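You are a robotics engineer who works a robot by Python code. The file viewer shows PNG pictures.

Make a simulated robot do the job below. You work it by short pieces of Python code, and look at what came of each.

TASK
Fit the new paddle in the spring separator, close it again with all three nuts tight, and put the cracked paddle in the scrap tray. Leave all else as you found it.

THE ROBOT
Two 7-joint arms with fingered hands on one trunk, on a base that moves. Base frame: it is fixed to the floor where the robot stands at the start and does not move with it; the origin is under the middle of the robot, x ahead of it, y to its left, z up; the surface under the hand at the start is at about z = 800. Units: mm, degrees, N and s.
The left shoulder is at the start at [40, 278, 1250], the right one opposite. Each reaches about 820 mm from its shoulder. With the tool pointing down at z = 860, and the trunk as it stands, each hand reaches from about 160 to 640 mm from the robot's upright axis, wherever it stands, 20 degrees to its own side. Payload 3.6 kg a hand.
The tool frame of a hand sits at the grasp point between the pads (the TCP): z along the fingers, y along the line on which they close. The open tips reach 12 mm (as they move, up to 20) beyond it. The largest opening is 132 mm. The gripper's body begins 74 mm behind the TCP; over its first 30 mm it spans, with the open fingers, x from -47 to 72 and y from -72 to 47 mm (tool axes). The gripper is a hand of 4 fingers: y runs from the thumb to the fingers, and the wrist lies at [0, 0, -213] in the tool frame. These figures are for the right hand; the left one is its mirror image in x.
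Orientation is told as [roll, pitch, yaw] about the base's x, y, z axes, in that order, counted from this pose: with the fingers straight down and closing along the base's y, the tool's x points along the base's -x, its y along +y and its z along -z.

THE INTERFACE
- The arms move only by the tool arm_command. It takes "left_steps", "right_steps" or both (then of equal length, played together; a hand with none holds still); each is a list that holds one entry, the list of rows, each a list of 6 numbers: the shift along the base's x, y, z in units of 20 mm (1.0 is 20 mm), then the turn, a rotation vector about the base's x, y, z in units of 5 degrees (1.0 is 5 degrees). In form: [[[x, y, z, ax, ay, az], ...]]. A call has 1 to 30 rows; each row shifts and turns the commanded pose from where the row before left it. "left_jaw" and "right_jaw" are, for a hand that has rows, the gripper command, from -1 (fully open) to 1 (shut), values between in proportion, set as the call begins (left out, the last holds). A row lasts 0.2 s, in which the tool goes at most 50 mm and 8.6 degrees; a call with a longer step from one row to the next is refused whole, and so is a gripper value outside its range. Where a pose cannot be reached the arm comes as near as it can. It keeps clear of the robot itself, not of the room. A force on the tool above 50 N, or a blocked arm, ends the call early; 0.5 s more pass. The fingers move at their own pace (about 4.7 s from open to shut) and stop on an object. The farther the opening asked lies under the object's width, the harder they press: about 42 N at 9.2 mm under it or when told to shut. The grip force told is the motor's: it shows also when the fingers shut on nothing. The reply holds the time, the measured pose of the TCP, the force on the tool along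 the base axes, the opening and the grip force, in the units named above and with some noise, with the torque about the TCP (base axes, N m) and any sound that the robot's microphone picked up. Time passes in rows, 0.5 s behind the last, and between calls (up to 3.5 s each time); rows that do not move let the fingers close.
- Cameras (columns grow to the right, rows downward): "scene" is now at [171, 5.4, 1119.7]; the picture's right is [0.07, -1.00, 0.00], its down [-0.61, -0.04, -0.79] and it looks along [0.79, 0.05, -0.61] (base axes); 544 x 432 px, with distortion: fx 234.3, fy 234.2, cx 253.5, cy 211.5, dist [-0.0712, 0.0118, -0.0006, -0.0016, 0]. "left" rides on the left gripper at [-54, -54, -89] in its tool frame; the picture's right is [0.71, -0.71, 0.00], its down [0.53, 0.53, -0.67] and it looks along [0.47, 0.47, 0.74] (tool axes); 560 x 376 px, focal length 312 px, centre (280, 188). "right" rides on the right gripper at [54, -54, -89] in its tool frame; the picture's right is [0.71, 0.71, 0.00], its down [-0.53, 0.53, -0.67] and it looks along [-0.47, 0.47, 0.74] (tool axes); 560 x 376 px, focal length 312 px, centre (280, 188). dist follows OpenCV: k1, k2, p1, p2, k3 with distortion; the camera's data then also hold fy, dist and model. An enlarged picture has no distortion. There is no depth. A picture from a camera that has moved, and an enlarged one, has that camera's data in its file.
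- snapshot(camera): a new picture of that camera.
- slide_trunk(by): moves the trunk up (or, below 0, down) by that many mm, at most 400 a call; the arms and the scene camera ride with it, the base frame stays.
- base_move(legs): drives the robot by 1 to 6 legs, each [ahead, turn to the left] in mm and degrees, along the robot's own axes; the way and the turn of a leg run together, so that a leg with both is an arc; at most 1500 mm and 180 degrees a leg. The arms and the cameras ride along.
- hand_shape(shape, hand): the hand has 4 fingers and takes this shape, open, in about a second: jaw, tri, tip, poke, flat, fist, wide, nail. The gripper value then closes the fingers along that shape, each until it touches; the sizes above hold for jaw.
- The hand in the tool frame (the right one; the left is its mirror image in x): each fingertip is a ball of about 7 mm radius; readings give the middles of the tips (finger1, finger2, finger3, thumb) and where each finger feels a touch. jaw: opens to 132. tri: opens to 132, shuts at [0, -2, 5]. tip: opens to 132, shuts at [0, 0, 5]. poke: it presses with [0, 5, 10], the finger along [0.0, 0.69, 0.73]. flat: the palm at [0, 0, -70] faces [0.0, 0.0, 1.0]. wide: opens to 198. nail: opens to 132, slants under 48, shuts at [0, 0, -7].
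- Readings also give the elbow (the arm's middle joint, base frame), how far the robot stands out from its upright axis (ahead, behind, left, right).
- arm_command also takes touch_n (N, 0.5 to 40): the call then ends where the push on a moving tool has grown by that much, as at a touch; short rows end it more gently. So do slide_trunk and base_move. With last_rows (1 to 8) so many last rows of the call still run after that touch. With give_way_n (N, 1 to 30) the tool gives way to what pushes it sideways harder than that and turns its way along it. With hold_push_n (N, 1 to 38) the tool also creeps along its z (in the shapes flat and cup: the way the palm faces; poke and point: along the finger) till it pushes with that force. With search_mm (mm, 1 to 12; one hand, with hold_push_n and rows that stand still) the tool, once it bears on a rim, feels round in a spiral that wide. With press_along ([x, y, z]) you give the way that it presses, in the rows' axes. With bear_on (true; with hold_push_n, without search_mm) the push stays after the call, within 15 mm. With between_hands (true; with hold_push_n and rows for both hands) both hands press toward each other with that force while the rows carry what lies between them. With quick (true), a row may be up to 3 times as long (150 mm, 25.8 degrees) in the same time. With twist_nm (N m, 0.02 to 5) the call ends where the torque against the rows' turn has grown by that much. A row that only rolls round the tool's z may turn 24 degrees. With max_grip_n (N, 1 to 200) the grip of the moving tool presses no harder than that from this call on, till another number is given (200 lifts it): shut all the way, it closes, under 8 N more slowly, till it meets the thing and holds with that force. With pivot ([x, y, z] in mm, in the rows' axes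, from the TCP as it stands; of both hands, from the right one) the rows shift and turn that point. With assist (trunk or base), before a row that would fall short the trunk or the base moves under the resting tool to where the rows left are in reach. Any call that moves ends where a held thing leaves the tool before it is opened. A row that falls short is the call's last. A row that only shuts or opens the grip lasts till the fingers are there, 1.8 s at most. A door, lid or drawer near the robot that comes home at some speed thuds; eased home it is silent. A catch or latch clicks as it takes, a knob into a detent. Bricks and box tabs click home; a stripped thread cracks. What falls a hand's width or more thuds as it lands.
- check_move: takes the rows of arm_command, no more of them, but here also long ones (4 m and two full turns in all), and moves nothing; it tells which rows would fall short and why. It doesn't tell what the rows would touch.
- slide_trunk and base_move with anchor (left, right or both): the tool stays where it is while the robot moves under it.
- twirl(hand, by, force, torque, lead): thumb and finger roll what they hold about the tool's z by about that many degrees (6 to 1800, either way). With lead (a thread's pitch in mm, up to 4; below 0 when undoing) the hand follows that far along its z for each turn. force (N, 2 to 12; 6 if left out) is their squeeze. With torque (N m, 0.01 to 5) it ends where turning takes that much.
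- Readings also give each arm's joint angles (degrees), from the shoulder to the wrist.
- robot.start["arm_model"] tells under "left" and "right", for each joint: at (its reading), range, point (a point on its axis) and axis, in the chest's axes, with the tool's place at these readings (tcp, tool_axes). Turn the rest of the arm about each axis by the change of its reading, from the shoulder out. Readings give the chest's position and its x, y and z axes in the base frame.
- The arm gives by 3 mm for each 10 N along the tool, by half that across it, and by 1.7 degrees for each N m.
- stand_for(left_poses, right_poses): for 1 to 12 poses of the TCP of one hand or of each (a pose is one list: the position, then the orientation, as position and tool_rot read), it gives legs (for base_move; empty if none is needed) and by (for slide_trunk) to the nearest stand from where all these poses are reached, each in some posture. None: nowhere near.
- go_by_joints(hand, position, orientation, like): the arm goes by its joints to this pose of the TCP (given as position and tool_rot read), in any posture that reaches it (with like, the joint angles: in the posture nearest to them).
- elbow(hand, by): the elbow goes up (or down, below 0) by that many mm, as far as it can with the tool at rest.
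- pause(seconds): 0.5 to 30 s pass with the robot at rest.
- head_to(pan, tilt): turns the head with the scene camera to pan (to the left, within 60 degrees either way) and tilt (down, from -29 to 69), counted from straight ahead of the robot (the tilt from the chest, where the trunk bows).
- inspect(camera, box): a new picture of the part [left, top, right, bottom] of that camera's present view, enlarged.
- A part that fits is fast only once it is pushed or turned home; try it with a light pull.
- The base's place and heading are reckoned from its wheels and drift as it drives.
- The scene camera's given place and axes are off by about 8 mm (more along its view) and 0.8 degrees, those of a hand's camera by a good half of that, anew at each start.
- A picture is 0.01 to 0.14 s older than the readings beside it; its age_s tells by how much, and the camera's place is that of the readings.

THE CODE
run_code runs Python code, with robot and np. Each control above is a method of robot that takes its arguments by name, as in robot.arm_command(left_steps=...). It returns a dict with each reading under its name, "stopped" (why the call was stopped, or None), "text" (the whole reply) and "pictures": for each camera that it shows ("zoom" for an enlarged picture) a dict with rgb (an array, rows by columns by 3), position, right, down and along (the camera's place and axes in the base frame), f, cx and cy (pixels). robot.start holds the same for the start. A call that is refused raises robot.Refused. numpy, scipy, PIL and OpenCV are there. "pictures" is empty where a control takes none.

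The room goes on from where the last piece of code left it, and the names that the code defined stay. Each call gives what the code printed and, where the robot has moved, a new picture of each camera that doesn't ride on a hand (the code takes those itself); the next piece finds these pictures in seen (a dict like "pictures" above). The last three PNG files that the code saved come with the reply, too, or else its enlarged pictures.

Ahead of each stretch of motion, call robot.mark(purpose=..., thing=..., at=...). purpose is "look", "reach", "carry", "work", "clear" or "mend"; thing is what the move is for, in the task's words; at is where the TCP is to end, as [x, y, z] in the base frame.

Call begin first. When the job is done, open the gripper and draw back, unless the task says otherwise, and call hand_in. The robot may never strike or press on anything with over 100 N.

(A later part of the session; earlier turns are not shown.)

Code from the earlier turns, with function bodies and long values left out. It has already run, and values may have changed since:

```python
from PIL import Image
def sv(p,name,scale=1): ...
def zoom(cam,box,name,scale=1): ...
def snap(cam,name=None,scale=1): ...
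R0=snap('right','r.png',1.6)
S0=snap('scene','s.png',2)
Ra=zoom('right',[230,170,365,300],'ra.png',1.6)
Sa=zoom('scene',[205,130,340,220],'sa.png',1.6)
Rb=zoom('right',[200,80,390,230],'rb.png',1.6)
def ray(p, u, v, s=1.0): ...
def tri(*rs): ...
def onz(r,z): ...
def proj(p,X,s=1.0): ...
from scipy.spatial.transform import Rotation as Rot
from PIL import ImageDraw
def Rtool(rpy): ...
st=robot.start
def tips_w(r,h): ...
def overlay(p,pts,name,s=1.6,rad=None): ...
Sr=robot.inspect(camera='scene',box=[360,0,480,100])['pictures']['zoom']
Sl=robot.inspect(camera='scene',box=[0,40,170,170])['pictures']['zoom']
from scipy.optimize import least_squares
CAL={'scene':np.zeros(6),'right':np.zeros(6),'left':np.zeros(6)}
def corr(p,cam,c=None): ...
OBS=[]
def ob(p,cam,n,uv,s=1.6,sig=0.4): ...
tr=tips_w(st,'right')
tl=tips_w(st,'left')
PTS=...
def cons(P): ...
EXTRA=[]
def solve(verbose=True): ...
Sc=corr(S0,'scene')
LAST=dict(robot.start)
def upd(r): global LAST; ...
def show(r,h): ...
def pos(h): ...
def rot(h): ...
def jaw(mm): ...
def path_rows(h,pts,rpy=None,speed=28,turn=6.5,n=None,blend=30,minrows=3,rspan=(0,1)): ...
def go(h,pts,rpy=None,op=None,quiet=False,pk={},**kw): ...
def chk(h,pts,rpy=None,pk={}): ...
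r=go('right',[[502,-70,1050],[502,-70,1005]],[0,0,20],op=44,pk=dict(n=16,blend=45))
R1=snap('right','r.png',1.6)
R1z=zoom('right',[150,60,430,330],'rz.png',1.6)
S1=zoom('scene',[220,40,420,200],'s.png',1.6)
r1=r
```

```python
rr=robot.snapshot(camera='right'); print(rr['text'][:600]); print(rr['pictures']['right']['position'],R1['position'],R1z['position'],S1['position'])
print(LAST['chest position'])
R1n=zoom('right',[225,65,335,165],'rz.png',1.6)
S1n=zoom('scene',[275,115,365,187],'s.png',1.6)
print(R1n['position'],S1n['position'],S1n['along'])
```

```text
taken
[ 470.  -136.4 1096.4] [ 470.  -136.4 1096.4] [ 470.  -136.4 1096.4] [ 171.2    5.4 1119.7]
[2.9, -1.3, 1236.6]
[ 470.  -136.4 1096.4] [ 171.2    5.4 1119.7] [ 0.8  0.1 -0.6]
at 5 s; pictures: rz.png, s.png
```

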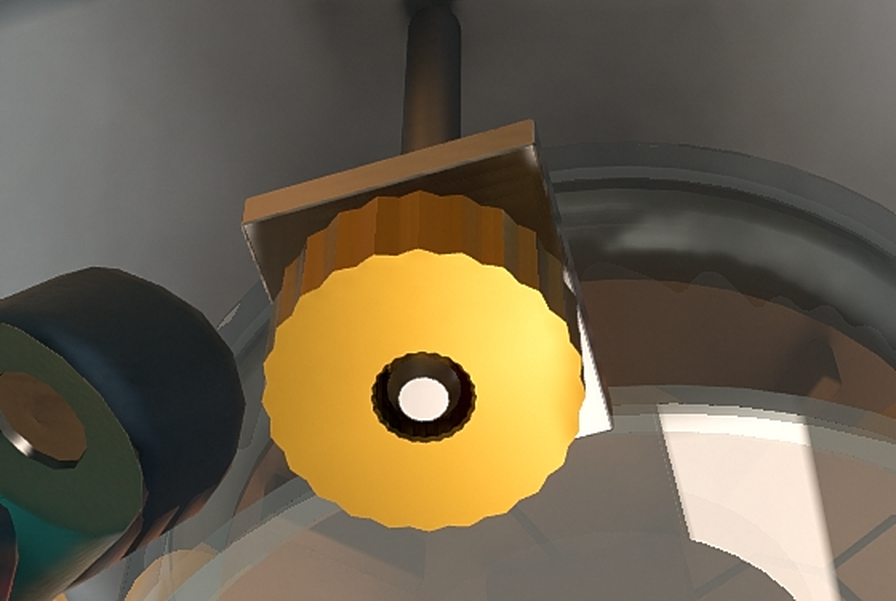

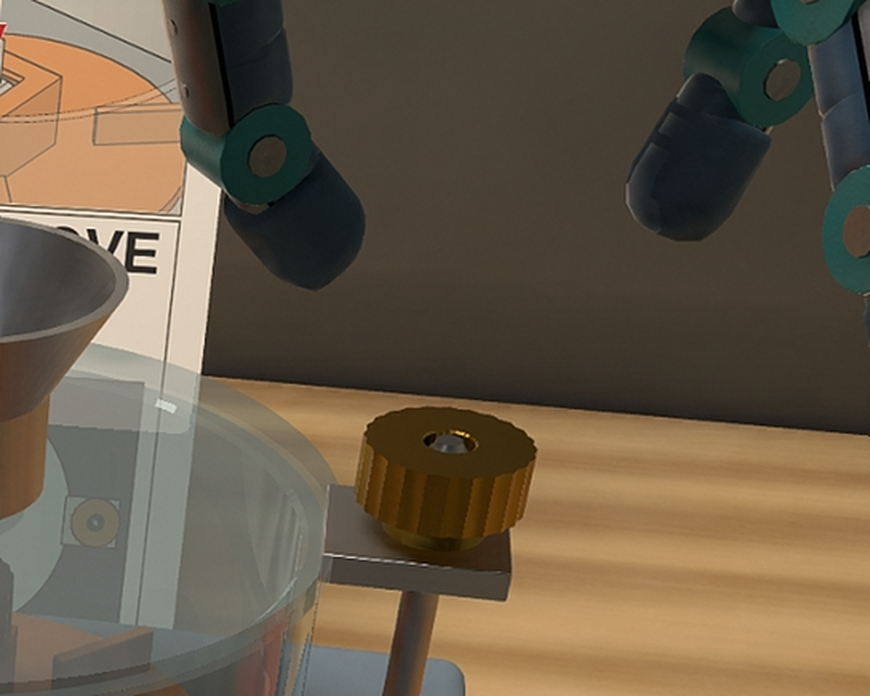

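```python
ob(R1n,'right','nutR',(424,397),sig=.25); ob(S1n,'scene','nutR',(451,441),sig=.3)
ob(R1n,'right','tab',(536,145)); ob(S1n,'scene','tab',(510,573))
ob(R1n,'right','postRb',(434,24),sig=.6)
ob(R1z,'right','nutL',(544,521)); ob(R1z,'right','black',(489,302))
t1=tips_w(r1,'right')-[0,0,1.2]
ob(S1n,'scene',t1[1],(316,238),sig=1.2); ob(S1n,'scene',t1[3],(677,193),sig=1.2); ob(S1,'scene',t1[0],(646,504),sig=1.5)
ob(R1z,'right',t1[1],(538,343),sig=1.2); ob(R1z,'right',t1[3],(308,152),sig=1.2)
solve()
q=corr(R1n,'right'); zt=PTS['nutR'][2]
print('dia',np.linalg.norm(onz(ray(q,262,395,1.6),zt)-onz(ray(q,585,395,1.6),zt)),'hole',np.linalg.norm(onz(ray(q,372,397,1.6),zt)-onz(ray(q,477,397,1.6),zt)))
def circ(c,r,n=48): return [np.array(c,float)+[r*np.cos(a),r*np.sin(a),0] for a in np.linspace(0,2*np.pi,n+1)]
def ovl(p,cam,curves,name,s=1.6):
    q=corr(p,cam)
    im=Image.fromarray(p['rgb']); im=im.resize((int(im.width*s),int(im.height*s)),Image.LANCZOS); d=ImageDraw.Draw(im)
    cols=[(0,255,0),(255,0,255),(0,255,255),(255,255,0),(255,60,60),(255,255,255)]
    for i,c in enumerate(curves):
        for X in c:
            u,v=proj(q,X,s); d.ellipse([u-1,v-1,u+1,v+1],fill=cols[i%6])
    im.save(name)
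n=PTS['nutR']; C0=(PTS['nutR']+PTS['nutL'])/2
cs=[circ(n,13),circ(n-[0,0,10],13),circ(n-[0,0,14],8.5)]
ovl(S1n,'scene',cs,'s.png')
cx,cy=C0[:2]
cs2=[circ([cx,cy,PTS['funnel'][2]],26),circ([cx,cy,PTS['tab'][2]],65),circ([cx,cy,PTS['postRb'][2]],63),circ([cx,cy,PTS['black'][2]],13),circ([cx,cy,900],52),circ([cx,cy,PTS['tab'][2]],17)]
ovl(Sa,'scene',cs2,'s2.png'); ovl(Ra,'right',cs2,'r2.png')
```

```text
scene [-0.2, 1.06, 14.88, 0.34, -0.62, -0.33] +- [2.2 1.7 1.  0.3 0.3 0.2]
right [-1.22, -4.82, -1.89, -0.1, -0.22, -0.06] +- [0.8 0.6 1.  0.1 0.1 0.2]
left [0.0, 0.0, 0.0, -0.0, 0.0, 0.0] +- [3.  3.  5.  0.3 0.3 0.4]
nutR [505.  -69.6 964.8] +- [0.7 0.6 0.7]
nutL [528.9  88.  964.8] +- [0.8 0.8 0.7]
funnel [516.7   8.8 984.2] +- [0.9 0.6 0.8]
black [517.    9.1 930.5] +- [0.7 0.6 1. ]
postRb [505.  -69.6 886.9] +- [0.8 0.6 1.1]
postLb [528.9  88.  886.9] +- [0.8 0.8 1.1]
ct [432.  -72.8 883.6] +- [1.7 1.2 2.5]
cb [431.5 -73.  808.7] +- [1.9 1.4 3.7]
tab [490.6 -78.9 950. ] +- [0.8 0.6 0.8]
big: [(7, 'scene', 'black', [0.3, 0.8]), (11, 'right', 'postLb', [-0.7, 1.7]), (18, 'scene', 'x', [3.6, 0.1]), (19, 'scene', 'x', [3.5, -0.1]), (23, 'right', 'x', [-0.9, 2.5]), (33, 'right', 'black', [-0.0, 0.7]), (36, 'scene', 'x', [-0.8, 3.5])]
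dia 25.863009952792066 hole 8.414423953946438
at 5 s; pictures: s.png, s2.png, r2.png
```

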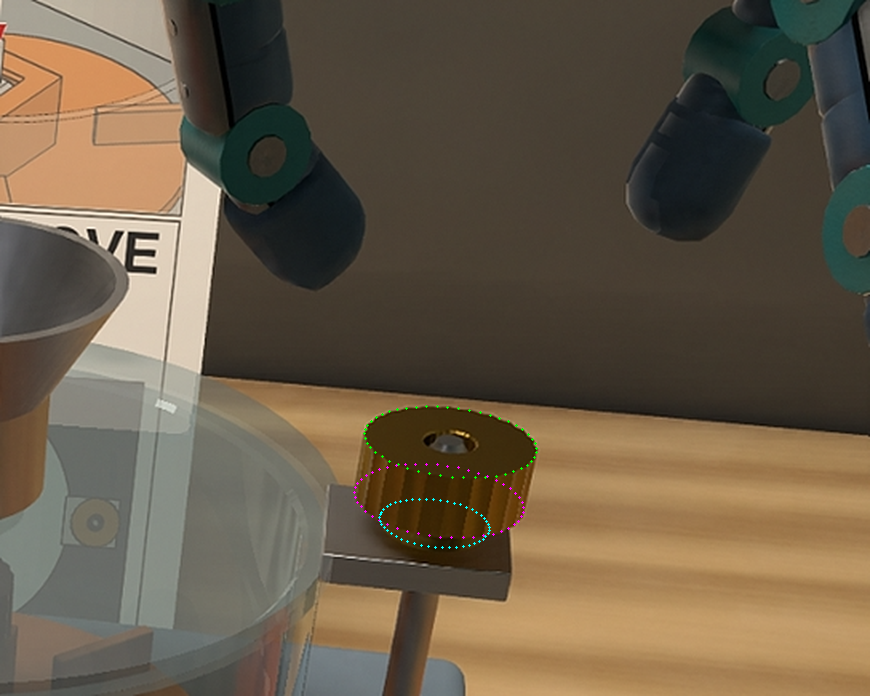

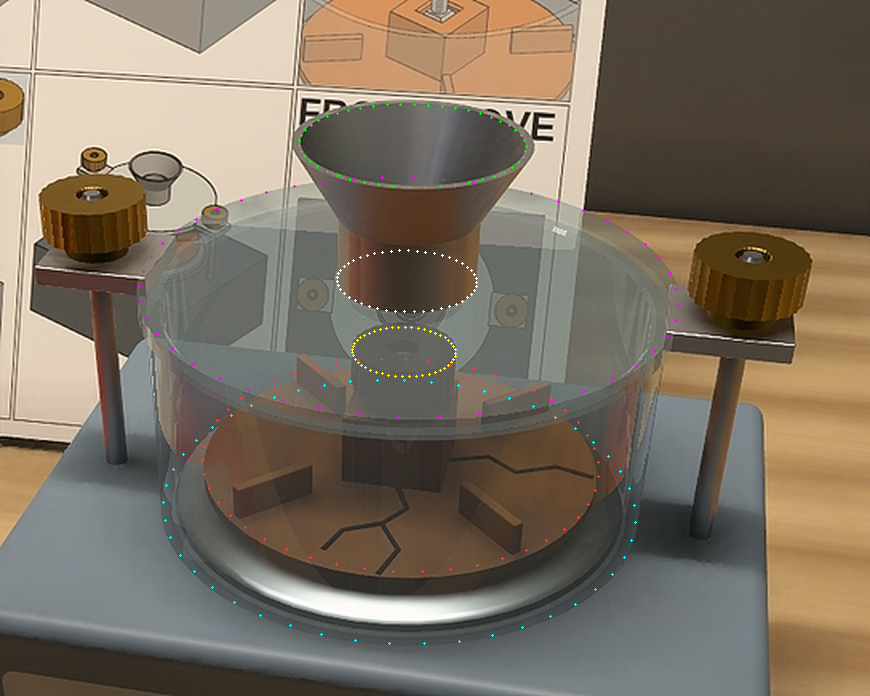

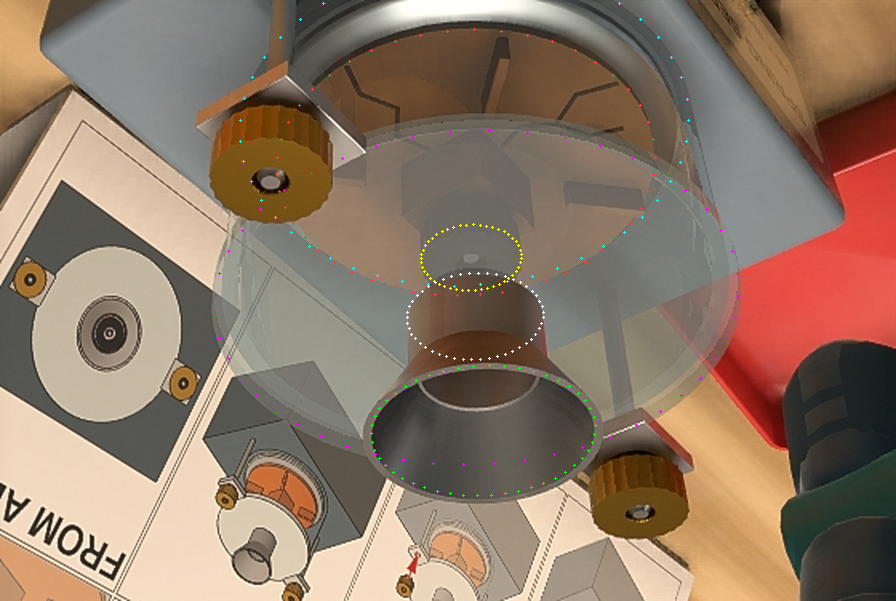

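```python
CMD={'right':np.array([502,-70,1005.]),'left':pos('left')}
LAST['right_position']=[501.6,-70,1006.0]
r=go('right',[[505,-69.6,990],[505,-69.6,965]],[0,0,33],touch_n=6,pk=dict(n=7,rspan=(0,.5)))
R2=zoom('right',[190,100,370,270],'rz.png',1.6)
S2=zoom('scene',[275,115,365,187],'s.png',1.6); r2=r
ovl(R2,'right',[circ(PTS['nutR'],13),circ(pos('right'),13),tips_w(r,'right')],'rz.png')
```

```text
t 7.2 stopped: None
   right_position [504.5, -68.9, 965.8]
   right_tool_rot [0.1, 0.0, 32.9]
   right_force [0.0, -0.1, 0.0]
   right_wrist_torque [0.02, 0.02, 0.0]
   right_opening 44.5
   right_grip_force 0.0
   right_fingertips [[92.1, 0.1, -4.7], [-0.3, 28.9, 5.5], [-92.8, -0.3, -6.4], [0.4, -29.6, 4.3]]
   right_joint angles [100.4, 25.6, -108.5, 74.5, -66.7, 61.3, 116.8]
   right_elbow [349.8, -282.7, 1308.9]
  * right joints allow a turn about the tool's z of [60.0, -290.0]
at 7 s; pictures: scene, s.png, rz.png
```

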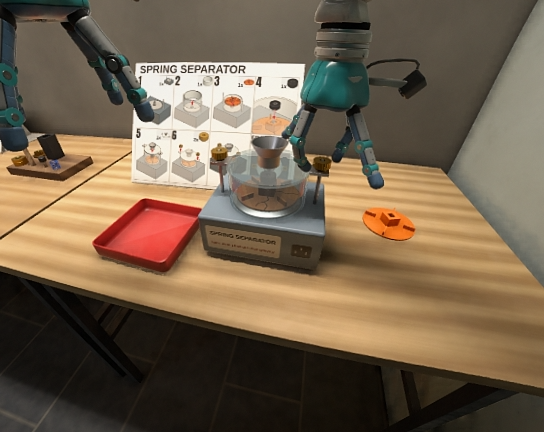

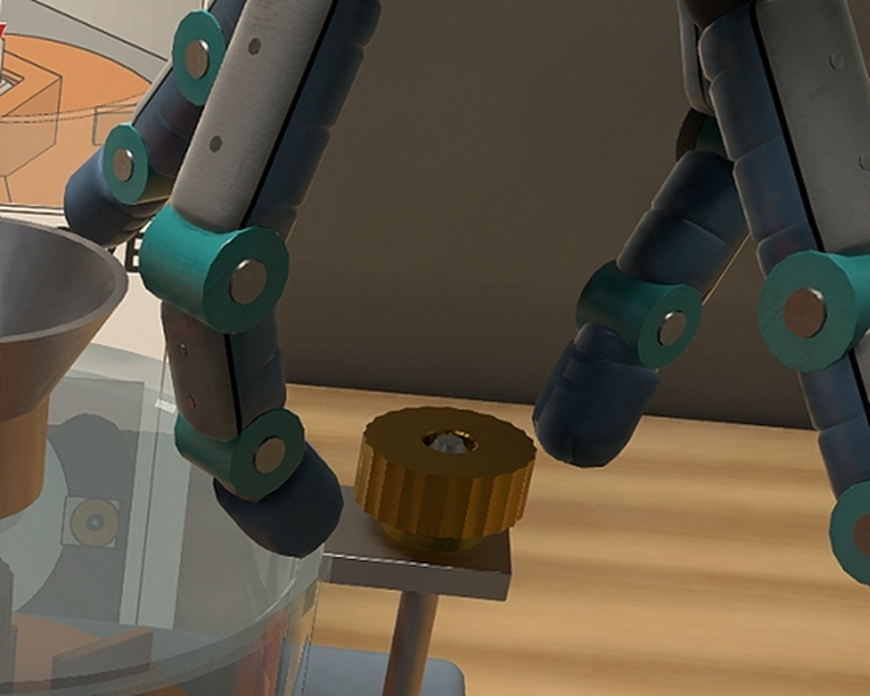

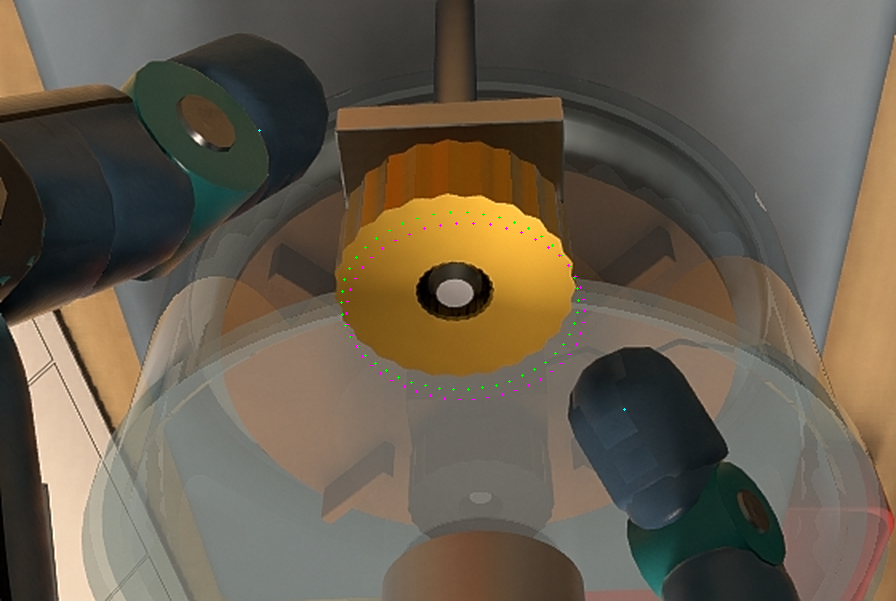

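```python
ob(R2,'right','nutR',(455,291),sig=.25); ob(R2,'right','tab',(564,122)); ob(R2,'right','black',(480,498))
t2=tips_w(r2,'right')
ob(S2,'scene',t2[1],(296,508),sig=1.2); ob(S2,'scene',t2[3],(581,422),sig=1.2)
ob(R2,'right',t2[1],(626,404),sig=1.0); ob(R2,'right',t2[3],(257,105),sig=1.2)
solve()
print(pos('right'))
```

```text
scene [-0.06, 0.51, 14.17, 0.14, -0.67, -0.37] +- [2.2 1.7 0.9 0.3 0.3 0.2]
right [-1.78, -3.36, -2.93, 0.21, -0.24, -0.23] +- [0.6 0.5 0.9 0.1 0.1 0.2]
left [0.0, -0.0, -0.0, -0.0, 0.0, -0.0] +- [3.  3.  5.  0.3 0.3 0.3]
nutR [506.  -69.8 963.9] +- [0.5 0.5 0.6]
nutL [529.5  88.6 964. ] +- [0.7 0.7 0.6]
funnel [517.5   9.1 983.4] +- [0.8 0.6 0.7]
black [517.8   9.4 929.2] +- [0.6 0.5 0.7]
postRb [506.  -69.8 885.4] +- [0.6 0.5 0.9]
postLb [529.5  88.6 885.4] +- [0.7 0.7 0.9]
ct [432.5 -73.3 882.2] +- [1.6 1.2 2.4]
cb [432.1 -73.6 806.4] +- [1.9 1.4 3.6]
tab [491.4 -79.2 949. ] +- [0.6 0.5 0.6]
big: [(7, 'scene', 'black', [0.3, 1.0]), (11, 'right', 'postLb', [-0.5, 2.2]), (18, 'scene', 'x', [3.6, 0.3]), (19, 'scene', 'x', [3.6, -0.1]), (23, 'right', 'x', [-0.9, 2.3]), (25, 'right', 'x', [2.9, -1.6]), (26, 'right', 'x', [3.7, 1.1]), (27, 'right', 'nutR', [-0.3, -0.8]), (29, 'right', 'tab', [-0.1, -0.8]), (36, 'scene', 'x', [-0.9, 3.5]), (39, 'right', 'nutR', [0.1, 0.5]), (40, 'right', 'tab', [0.1, 0.8]), (45, 'right', 'x', [1.2, 1.9])]
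[504.5 -68.9 965.8]
at 7 s; pictures: none, as the robot has not moved
```

```python
def rows(h,rs,op=None,quiet=False,**kw):
    rs=[list(np.array(list(x)+[0]*(6-len(x)),float)/[20,20,20,5,5,5]) for x in rs]
    a={h+'_steps':[rs]}
    if op is not None: a[h+'_jaw']=jaw(op)
    r=upd(robot.arm_command(**a,**kw))
    if not quiet: show(r,h)
    return r
Z=[0,0,0]
r=rows('right',[[1.2,-.8,-1.2],Z,Z,Z,Z],op=0,max_grip_n=10)
R3=zoom('right',[190,100,370,270],'rz.png',1.6)
S3=zoom('scene',[275,115,365,187],'s.png',1.6); r3=r
```

```text
t 8.7 stopped: None
   right_position [505.8, -69.7, 964.0]
   right_tool_rot [0.2, 0.0, 32.9]
   right_force [0.0, 0.8, 0.5]
   right_mean force [0.1, 0.15, 0.19]
   right_wrist_torque [-0.01, -0.04, -0.05]
   right_opening 24.3
   right_grip_force 9.5
   right_fingertips [[91.5, 0.1, -4.6], [0.0, 18.3, 5.1], [-91.6, -0.2, -5.5], [-0.1, -17.4, 5.3]]
   right_touch [None, [0.4, 13.8, 4.3], None, [0.7, -12.4, 4.8]]
   right_joint angles [100.2, 25.6, -108.6, 74.3, -66.7, 61.2, 116.6]
   right_elbow [350.7, -278.3, 1304.6]
  * right joints allow a turn about the tool's z of [60.0, -290.0]
at 9 s; pictures: scene, rz.png, s.png
```

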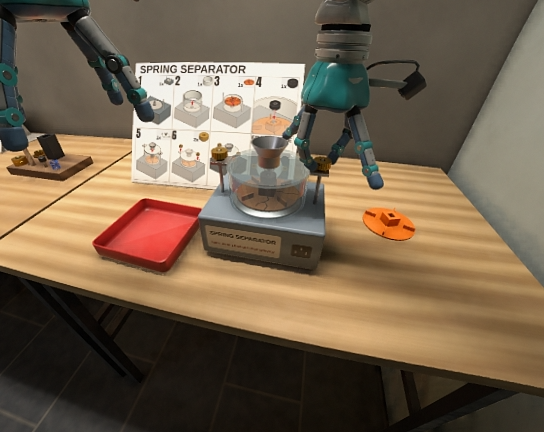

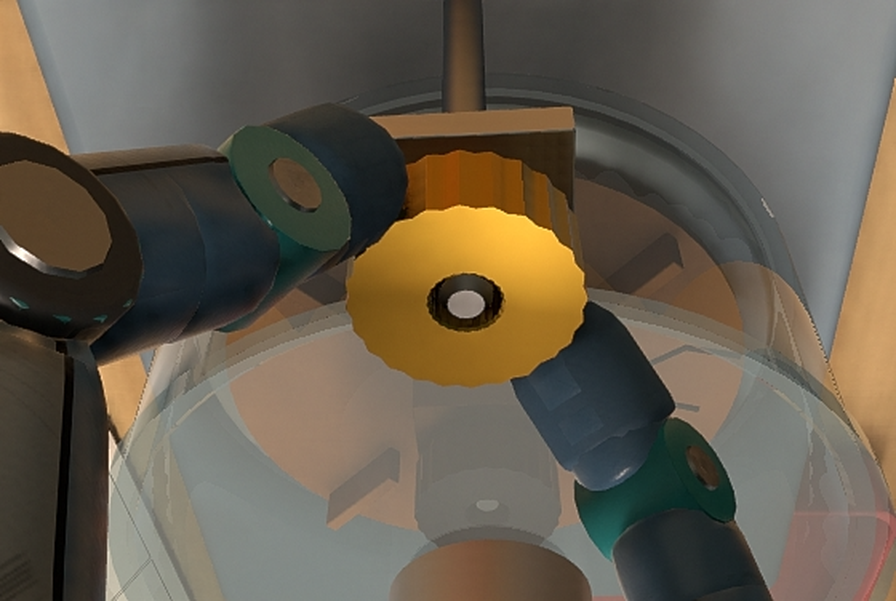

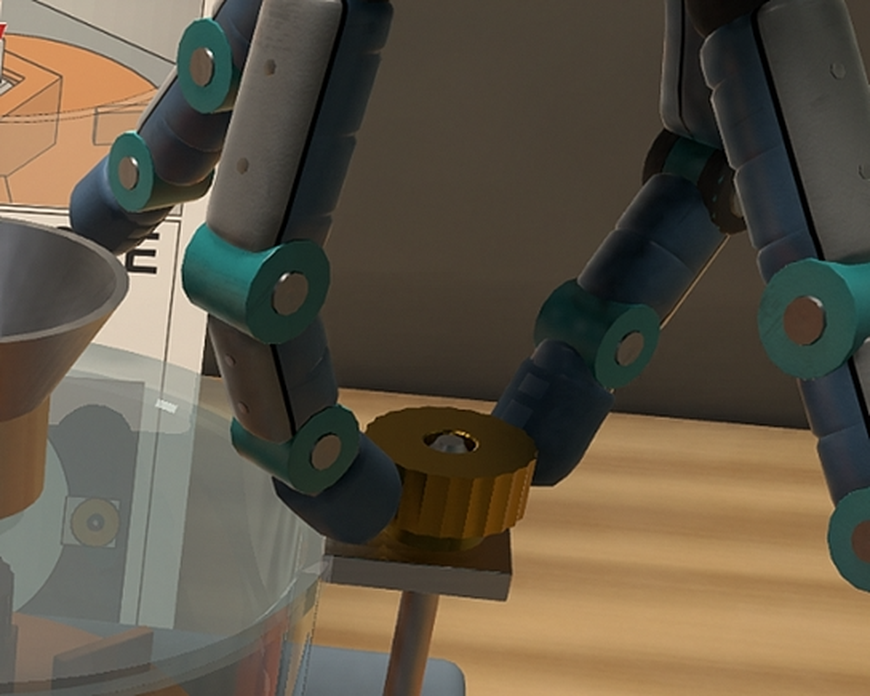

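```python
robot.mark(purpose='work',thing='right brass nut',at=[506,-70,978])
r=upd(robot.twirl(hand='right',by=-360,force=10,lead=-1.0)); print(r['text'])
R4=zoom('right',[190,100,370,270],'rz.png',1.6)
S4=zoom('scene',[275,115,365,187],'s.png',1.6); r4=r
```

```text
time: 24.3
left_position: [410.2, 203.0, 1054.8]
left_tool_rot: [0.0, 0.1, -0.1]
left_force: [0.6, 0.4, 0.0]
left_mean force: [-0.11, -0.04, 0.05]
left_wrist_torque: [-0.02, 0.01, 0.01]
left_opening: 131.9
left_grip_force: 0.1
left_shape: jaw
left_fingertips: [[-73.1, 0.0, 5.5], [-0.6, 72.8, 4.8], [72.6, 0.3, 4.8], [-0.7, -73.0, 5.3]]
left_joint angles: [68.5, 54.3, -54.8, 114.0, -92.2, 100.0, -18.4]
left_elbow: [291.9, 462.9, 1221.4]
right_position: [511.7, -76.8, 962.0]
right_tool_rot: [1.8, 0.1, 64.3]
right_force: [3.1, -1.8, -0.8]
right_mean force: [2.58, -1.19, -0.99]
right_wrist_torque: [-0.01, 0.09, -0.28]
right_opening: 33.7
right_grip_force: 0.1
right_shape: tip
right_fingertips: [[76.2, -0.5, 3.1], [-1.1, 26.0, 5.4], [-76.6, 0.5, 4.3], [0.8, -13.7, 2.1]]
right_touch: [-, [-0.6, 21.2, 5.0], [-70.6, 5.8, -21.4], -]
right_joint angles: [96.7, 26.5, -103.9, 71.8, -69.0, 65.2, 83.0]
right_elbow: [352.0, -287.8, 1290.2]
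trunk travel left (down, up): [-514.0, 162.0]
robot x, y, heading: [-0.4, -2.2, -0.3]
stands out: [569.0, 259.0, 532.0, 365.0]
chest position: [4.4, -1.0, 1236.8]
chest axes: [[1.0, 0.0002, -0.0095], [-0.0002, 1.0, 0.0002], [0.0095, -0.0002, 1.0]]
head pan, tilt: [3.8, 37.4]
fingers rolled: -32.0
strokes: 3
stopped: it turns too hard, or the strokes slip, at about 1.67 N m
at 24 s; pictures: scene, rz.png, s.png
```

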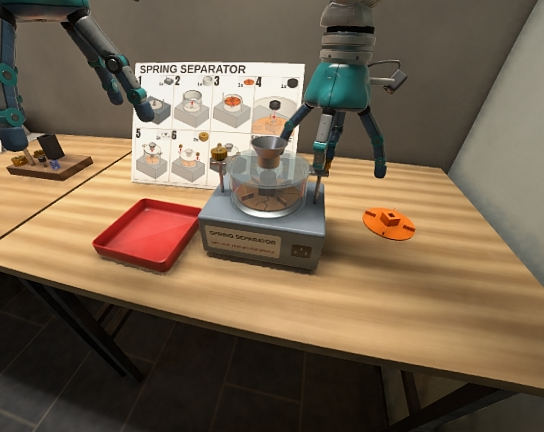

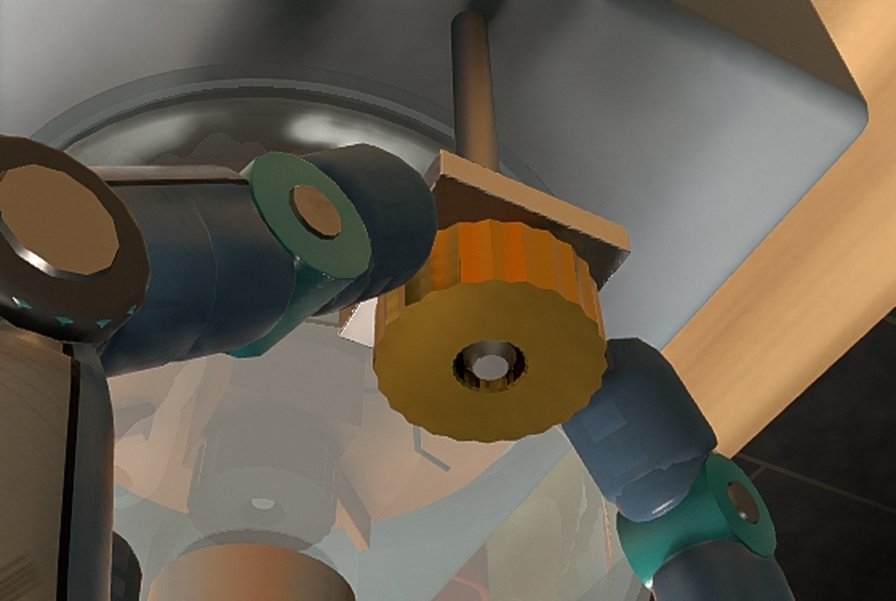

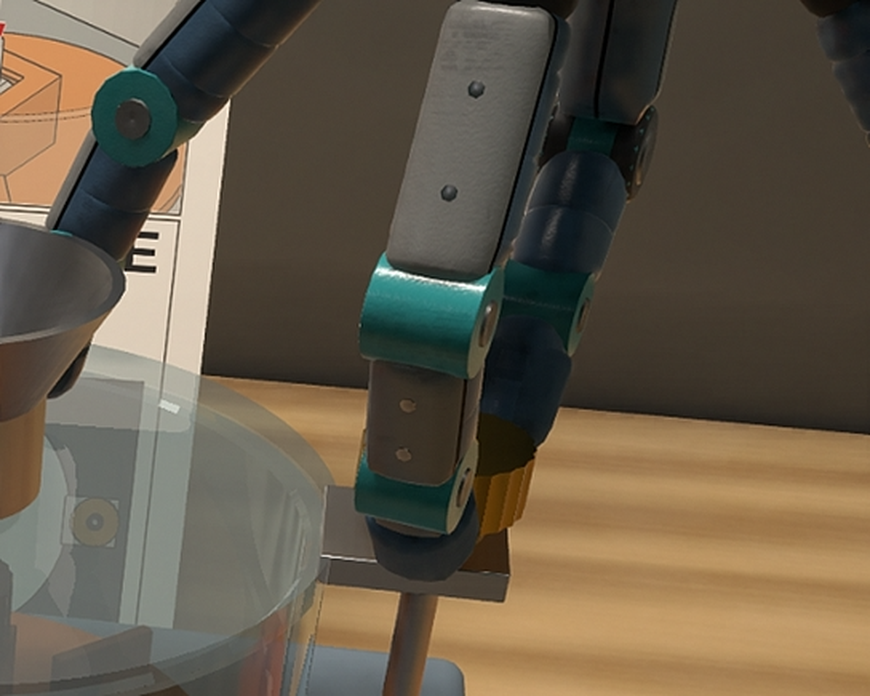

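```python
robot.mark(purpose='mend',thing='right brass nut',at=[506,-70,978])
r=go('right',[[505.8,-69.7,965],[505.8,-69.7,978]],[0,0,36],pk=dict(n=8,rspan=(0,.7),blend=4))
def to_tool(r,h,X): return Rtool(r[h+'_tool_rot']).T@(np.array(X)-r[h+'_position'])
def onplane_tool(r,h,rr,x):
    o,d=rr; Rm=Rtool(r[h+'_tool_rot']); o=Rm.T@(o-r[h+'_position']); d=Rm.T@d
    return o+d*(x-o[0])/d[0]
q=corr(S3,'scene');qr=corr(R3,'right')
print('thumb distal',to_tool(r3,'right',tri(ray(q,630,347,1.6),ray(qr,296,184,1.6))[0]))
print('f2 distal',to_tool(r3,'right',tri(ray(q,326,451,1.6),ray(qr,703,466,1.6))[0]))
print('thumb mid',onplane_tool(r3,'right',ray(qr,48,217,1.6),9.5))
print('f2 mid',onplane_tool(r3,'right',ray(q,290,293,1.6),9))
q=corr(S2,'scene');qr=corr(R2,'right')
print('44: f2 distal',to_tool(r2,'right',tri(ray(q,269,455,1.6),ray(qr,753,514,1.6))[0]))
print('44: f2 mid',onplane_tool(r2,'right',ray(q,247,281,1.6),9))
S5=zoom('scene',[205,130,340,220],'s.png',1.6)
R5=zoom('right',[190,70,370,240],'rz.png',1.6)
```

```text
t 26.4 stopped: None
   right_position [504.0, -67.6, 979.4]
   right_tool_rot [-0.3, 0.1, 36.5]
   right_force [-0.3, 0.7, 0.3]
   right_wrist_torque [0.0, -0.03, -0.02]
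   right_opening 31.9
   right_grip_force 0.1
   right_fingertips [[93.1, 0.2, -7.3], [-0.2, 22.8, 6.0], [-92.6, 0.3, -6.6], [-0.4, -20.8, 4.7]]
   right_joint angles [101.1, 26.2, -106.9, 75.3, -67.5, 63.3, 114.1]
   right_elbow [349.3, -282.9, 1313.3]
  * right joints allow a turn about the tool's z of [80.0, -290.0]
thumb distal [  5.9 -28.8 -11.5]
f2 distal [ 6.  30.6 -7. ]
thumb mid [  9.5 -47.2 -36.5]
f2 mid [  9.   44.8 -35. ]
44: f2 distal [ 6.6 41.4 -8.5]
44: f2 mid [  9.   51.4 -36.6]
at 26 s; pictures: scene, s.png, rz.png
```

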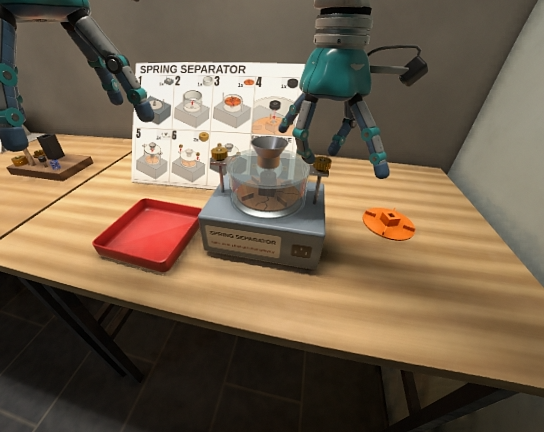

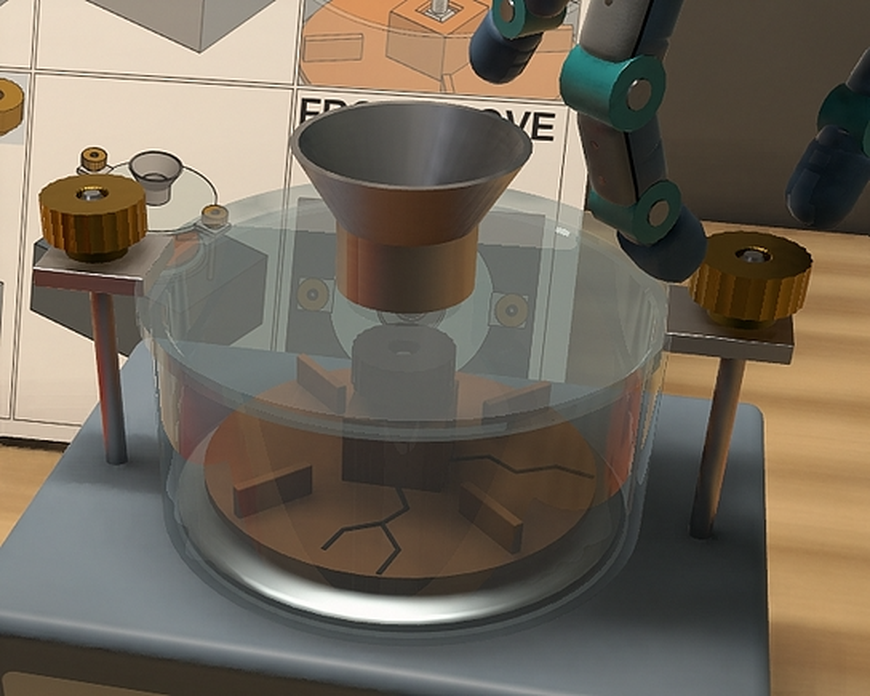

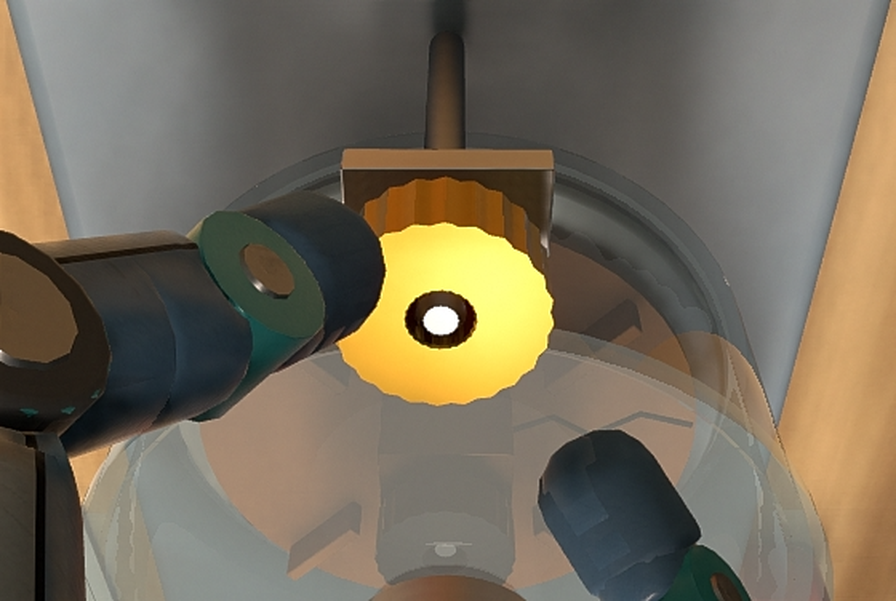

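```python
robot.mark(purpose='reach',thing='right brass nut',at=[506,-70,965])
r=upd(robot.hand_shape(shape='jaw',hand='right')); show(r,'right')
d=np.array([505.8,-69.6,964.5])-pos('right'); e=-rot('right')
rs=[[d[0]/4,d[1]/4,0,e[0]/4*np.cos(.63)-e[1]/4*np.sin(.63),e[0]/4*np.sin(.63)+e[1]/4*np.cos(.63),0]]*4+[Z]*4+[[0,0,d[2]/8]]*8
r=rows('right',rs,op=33)
R6=zoom('right',[190,100,370,270],'rz.png',1.6)
S6=zoom('scene',[255,100,375,196],'s.png',1.6)
```

```text
t 27.3 stopped: None
   right_position [504.5, -68.0, 978.5]
   right_tool_rot [-0.3, 0.1, 36.5]
   right_force [0.4, 0.2, -0.5]
   right_wrist_torque [-0.03, -0.03, -0.02]
   right_opening 125.1
   right_grip_force 0.0
   right_fingertips [[74.2, -0.5, 5.5], [0.7, 71.1, 6.7], [-73.0, 0.1, 5.2], [-0.4, -71.3, 5.5]]
   right_joint angles [101.1, 26.4, -106.9, 75.4, -67.5, 63.3, 114.1]
   right_elbow [349.3, -282.9, 1313.3]
t 31.0 stopped: None
   right_position [505.5, -69.7, 965.3]
   right_tool_rot [0.0, -0.1, 36.5]
   right_force [0.3, 0.2, 0.2]
   right_wrist_torque [0.0, 0.01, -0.02]
   right_opening 32.7
   right_grip_force 0.1
   right_fingertips [[23.4, 0.2, 5.4], [-0.6, 23.9, 5.7], [-23.5, 0.6, 5.5], [-0.1, -22.8, 4.9]]
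   right_joint angles [99.5, 25.9, -107.3, 74.7, -68.2, 62.0, 113.7]
   right_elbow [353.2, -281.7, 1303.5]
  * right joints allow a turn about the tool's z of [80.0, -280.0]
at 31 s; pictures: scene, rz.png, s.png
```

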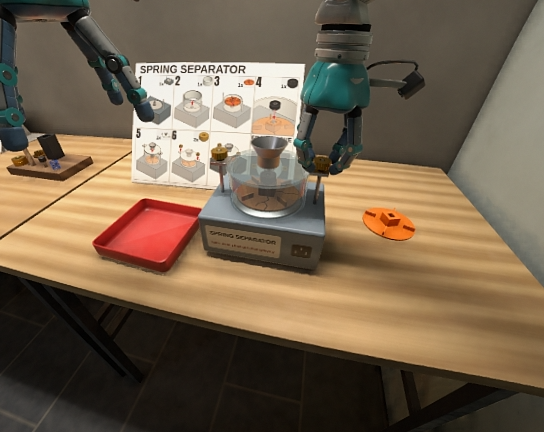

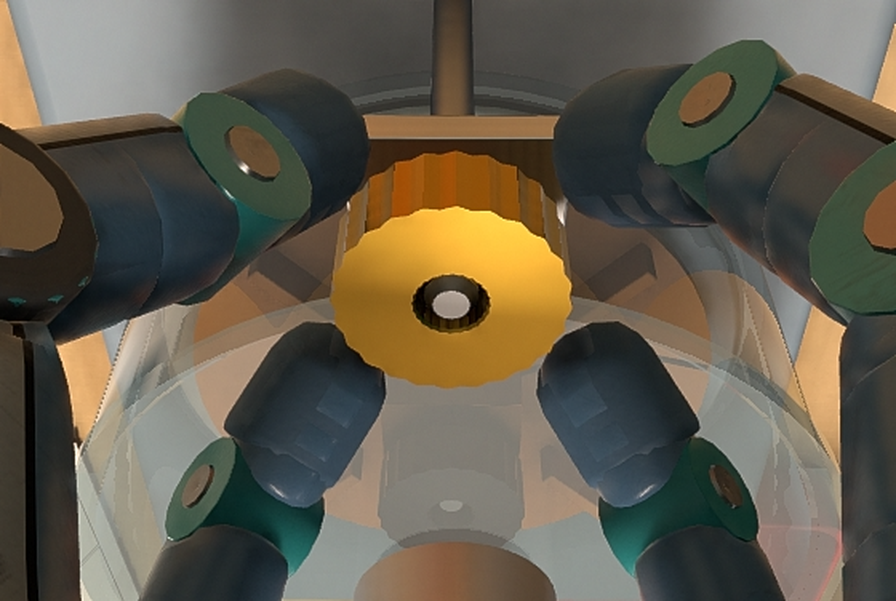

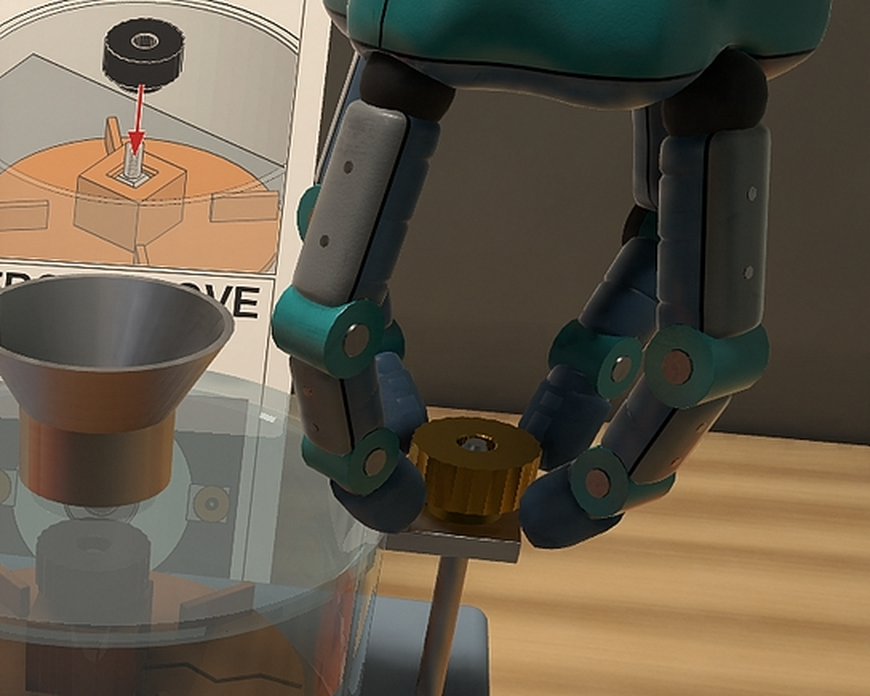

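```python
def brief(r,h):
    print('t',r['time'],r['stopped'],'p',r[h+'_position'],'rot',r[h+'_tool_rot'],'F',r.get(h+'_mean force',r[h+'_force']),'T',r[h+'_wrist_torque'],'op',r[h+'_opening'],'g',r[h+'_grip_force'],'j7',r[h+'_joint angles'][6],{k:r[k] for k in r if 'sound' in k or 'heard' in k})
r=rows('right',[[.7,0,0],Z,Z],op=0,max_grip_n=20)
robot.mark(purpose='work',thing='right brass nut',at=[506,-70,978])
r=rows('right',[[0,0,0,0,0,6]]*10,twist_nm=.7)
R7=zoom('right',[190,100,370,270],'rz.png',1.6)
S7=zoom('scene',[255,100,375,196],'s.png',1.6)
```

```text
t 32.4 stopped: None
   right_position [506.1, -69.6, 963.9]
   right_tool_rot [0.1, -0.1, 36.5]
   right_force [-0.6, 0.7, -0.6]
   right_mean force [-0.07, 0.75, -0.31]
   right_wrist_torque [0.01, 0.0, 0.01]
   right_opening 23.0
   right_grip_force 13.9
   right_fingertips [[17.6, -0.1, 4.6], [0.8, 16.1, 4.1], [-16.9, -1.1, 5.0], [0.0, -16.4, 4.4]]
   right_touch [[13.4, 0.0, 4.7], [-0.3, 11.4, 5.3], [-12.7, -0.1, 5.4], [0.0, -13.7, 5.0]]
   right_joint angles [99.4, 25.8, -107.3, 74.3, -68.1, 62.0, 113.6]
   right_elbow [353.5, -283.8, 1304.5]
  * right joints allow a turn about the tool's z of [80.0, -280.0]
t 34.9 stopped: None
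   right_position [505.7, -70.0, 964.2]
   right_tool_rot [0.4, 0.0, 96.6]
   right_force [0.0, 0.1, -0.1]
   right_wrist_torque [0.03, 0.0, -0.01]
   right_opening 22.9
   right_grip_force 14.3
   right_fingertips [[17.6, -0.1, 4.6], [0.8, 16.1, 4.1], [-16.9, -1.1, 5.0], [0.0, -16.4, 4.4]]
   right_touch [[13.1, 0.3, 4.9], [0.5, 12.3, 5.5], [-12.7, -0.1, 4.9], [0.1, -15.0, 4.3]]
   right_joint angles [95.7, 26.6, -101.2, 74.1, -73.6, 66.4, 54.8]
   right_elbow [355.3, -289.3, 1288.0]
  * right joints allow a turn about the tool's z of [140.0, -220.0]
at 35 s; pictures: scene, rz.png, s.png
```

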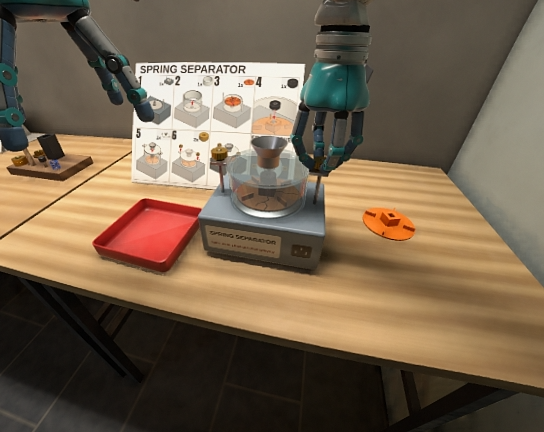

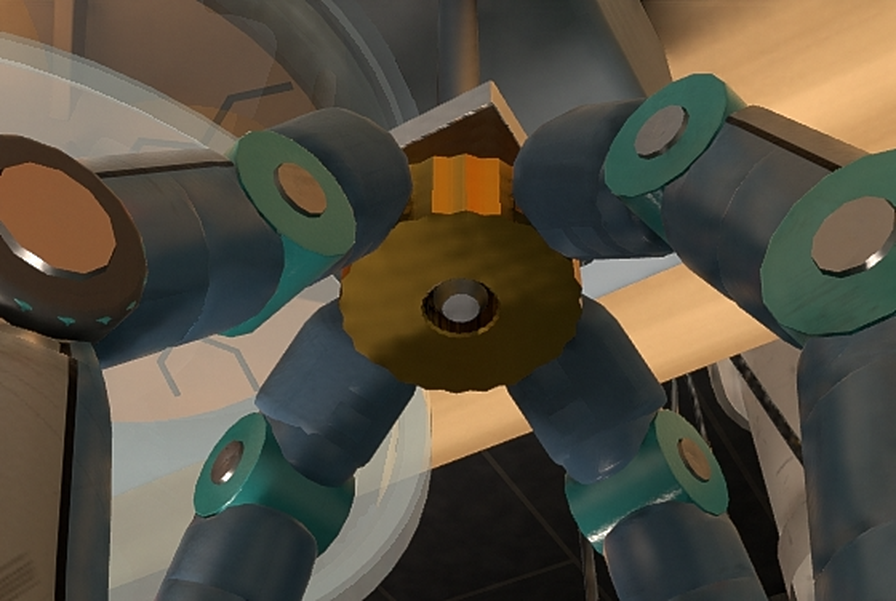

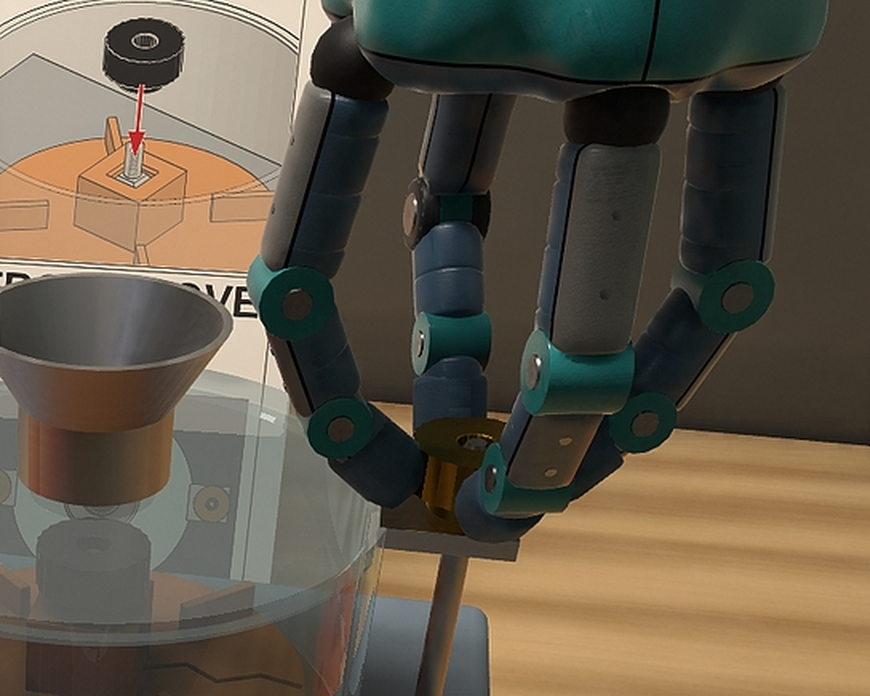

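```python
def turnrows(ang,dz=0,step=22):
    n=int(np.ceil(abs(ang)/step+1)); w=np.ones(n); 
    if n>2: w[0]=w[-1]=.5
    w/=w.sum()
    return [[0,0,dz*x,0,0,ang*x] for x in w]
try:
    r=rows('right',turnrows(205,0.7),twist_nm=.5)
except robot.Refused as e:
    print('refused',e)
    r=rows('right',turnrows(205,0),twist_nm=.5)
R8=zoom('right',[190,100,370,270],'rz.png',1.6)
S8=zoom('scene',[275,115,365,187],'s.png',1.6)
```

```text
t 37.6 stopped: None
   right_position [507.4, -71.5, 965.3]
   right_tool_rot [0.3, 0.0, -58.3]
   right_force [0.1, -0.4, -0.5]
   right_wrist_torque [0.01, 0.03, -0.02]
   right_opening 22.6
   right_grip_force 19.9
   right_fingertips [[17.6, -0.1, 4.6], [0.8, 16.1, 4.1], [-16.9, -1.1, 5.0], [0.2, -16.6, 4.2]]
   right_touch [[12.4, 0.1, 4.9], [-0.1, 13.3, 5.3], [-12.9, -0.1, 4.0], [0.1, -13.7, 3.6]]
   right_joint angles [88.9, 27.6, -89.8, 74.8, -84.1, 73.8, -148.2]
   right_elbow [353.7, -305.0, 1257.2]
  * right joints allow a turn about the tool's z of [350.0, -20.0]
at 38 s; pictures: scene, rz.png, s.png
```

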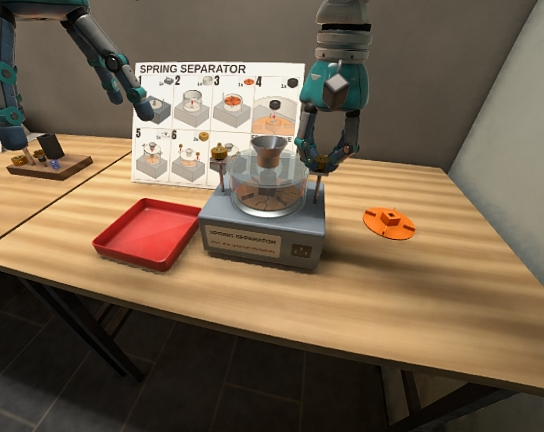

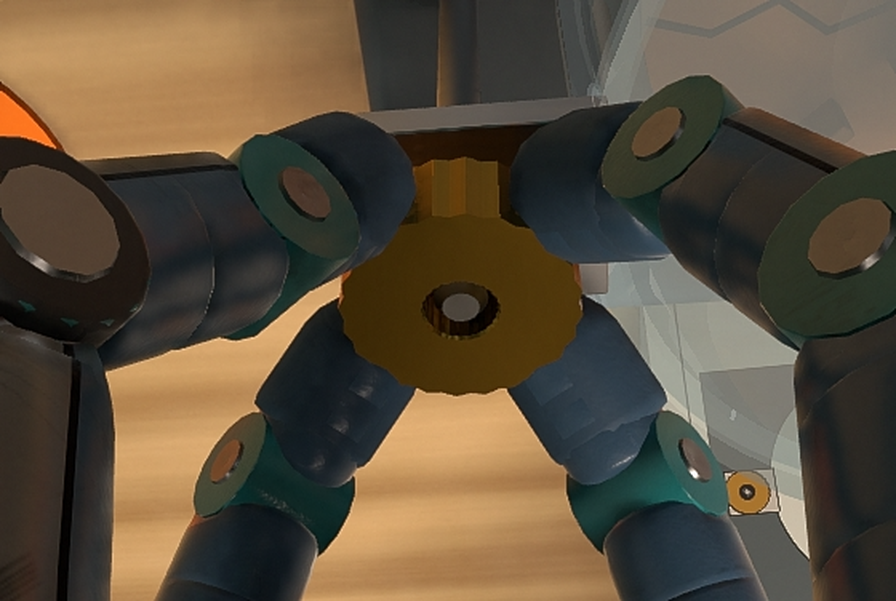

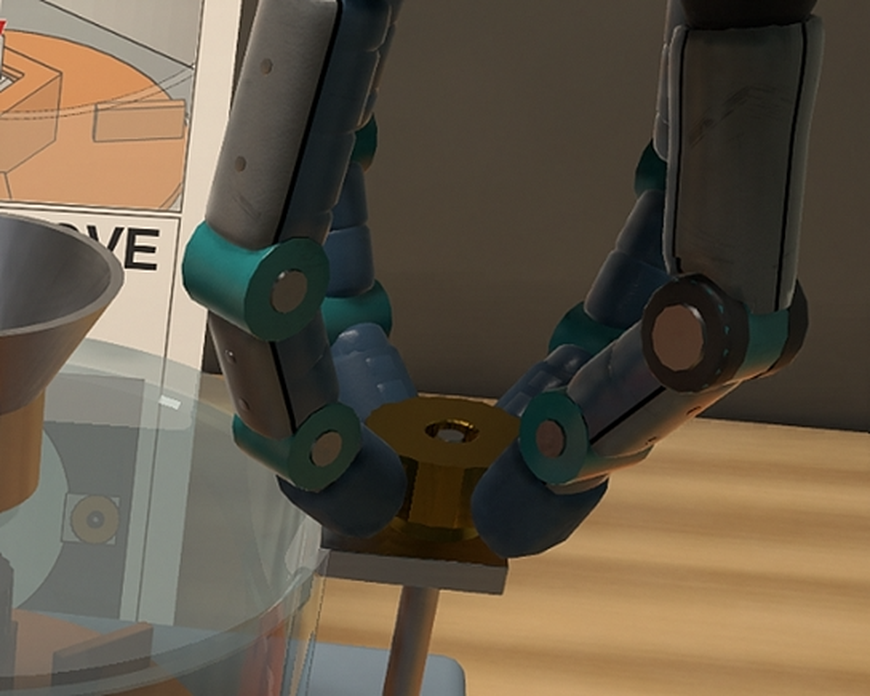

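```python
def back(h,ang,dz=0,op=33):
    r=rows(h,[Z,Z]+turnrows(ang,dz),op=op,quiet=True); brief(r,h); return r
def undo(h,ang,dz,**kw):
    r=rows(h,[Z,Z,Z]+turnrows(ang,dz)+[Z,Z],op=0,quiet=True,twist_nm=.5,**kw); brief(r,h); return r
r=back('right',-315,0)
R9=zoom('right',[190,100,370,270],'rz0.png',1.6)
r=undo('right',315,2.0)
R10=zoom('right',[190,100,370,270],'rz.png',1.6)
S10=zoom('scene',[275,115,365,187],'s.png',1.6)
print(r['chest position'],r['robot x, y, heading'])
```

```text
t 42.2 None p [504.7, -69.4, 965.1] rot [0.2, -0.2, -13.8] F [-0.1, -0.4, 0.1] T [0.03, -0.01, 0.0] op 33.2 g 0.0 j7 162.2 {}
t 47.1 None p [504.9, -69.6, 965.1] rot [0.0, 0.2, -58.6] F [-0.15, -1.1, -3.57] T [0.01, -0.01, -0.06] op 23.3 g 19.5 j7 -148.1 {}
[3.1, -0.2, 1235.8] [-0.4, -2.2, -0.3]
at 47 s; pictures: scene, rz0.png, rz.png, s.png
```

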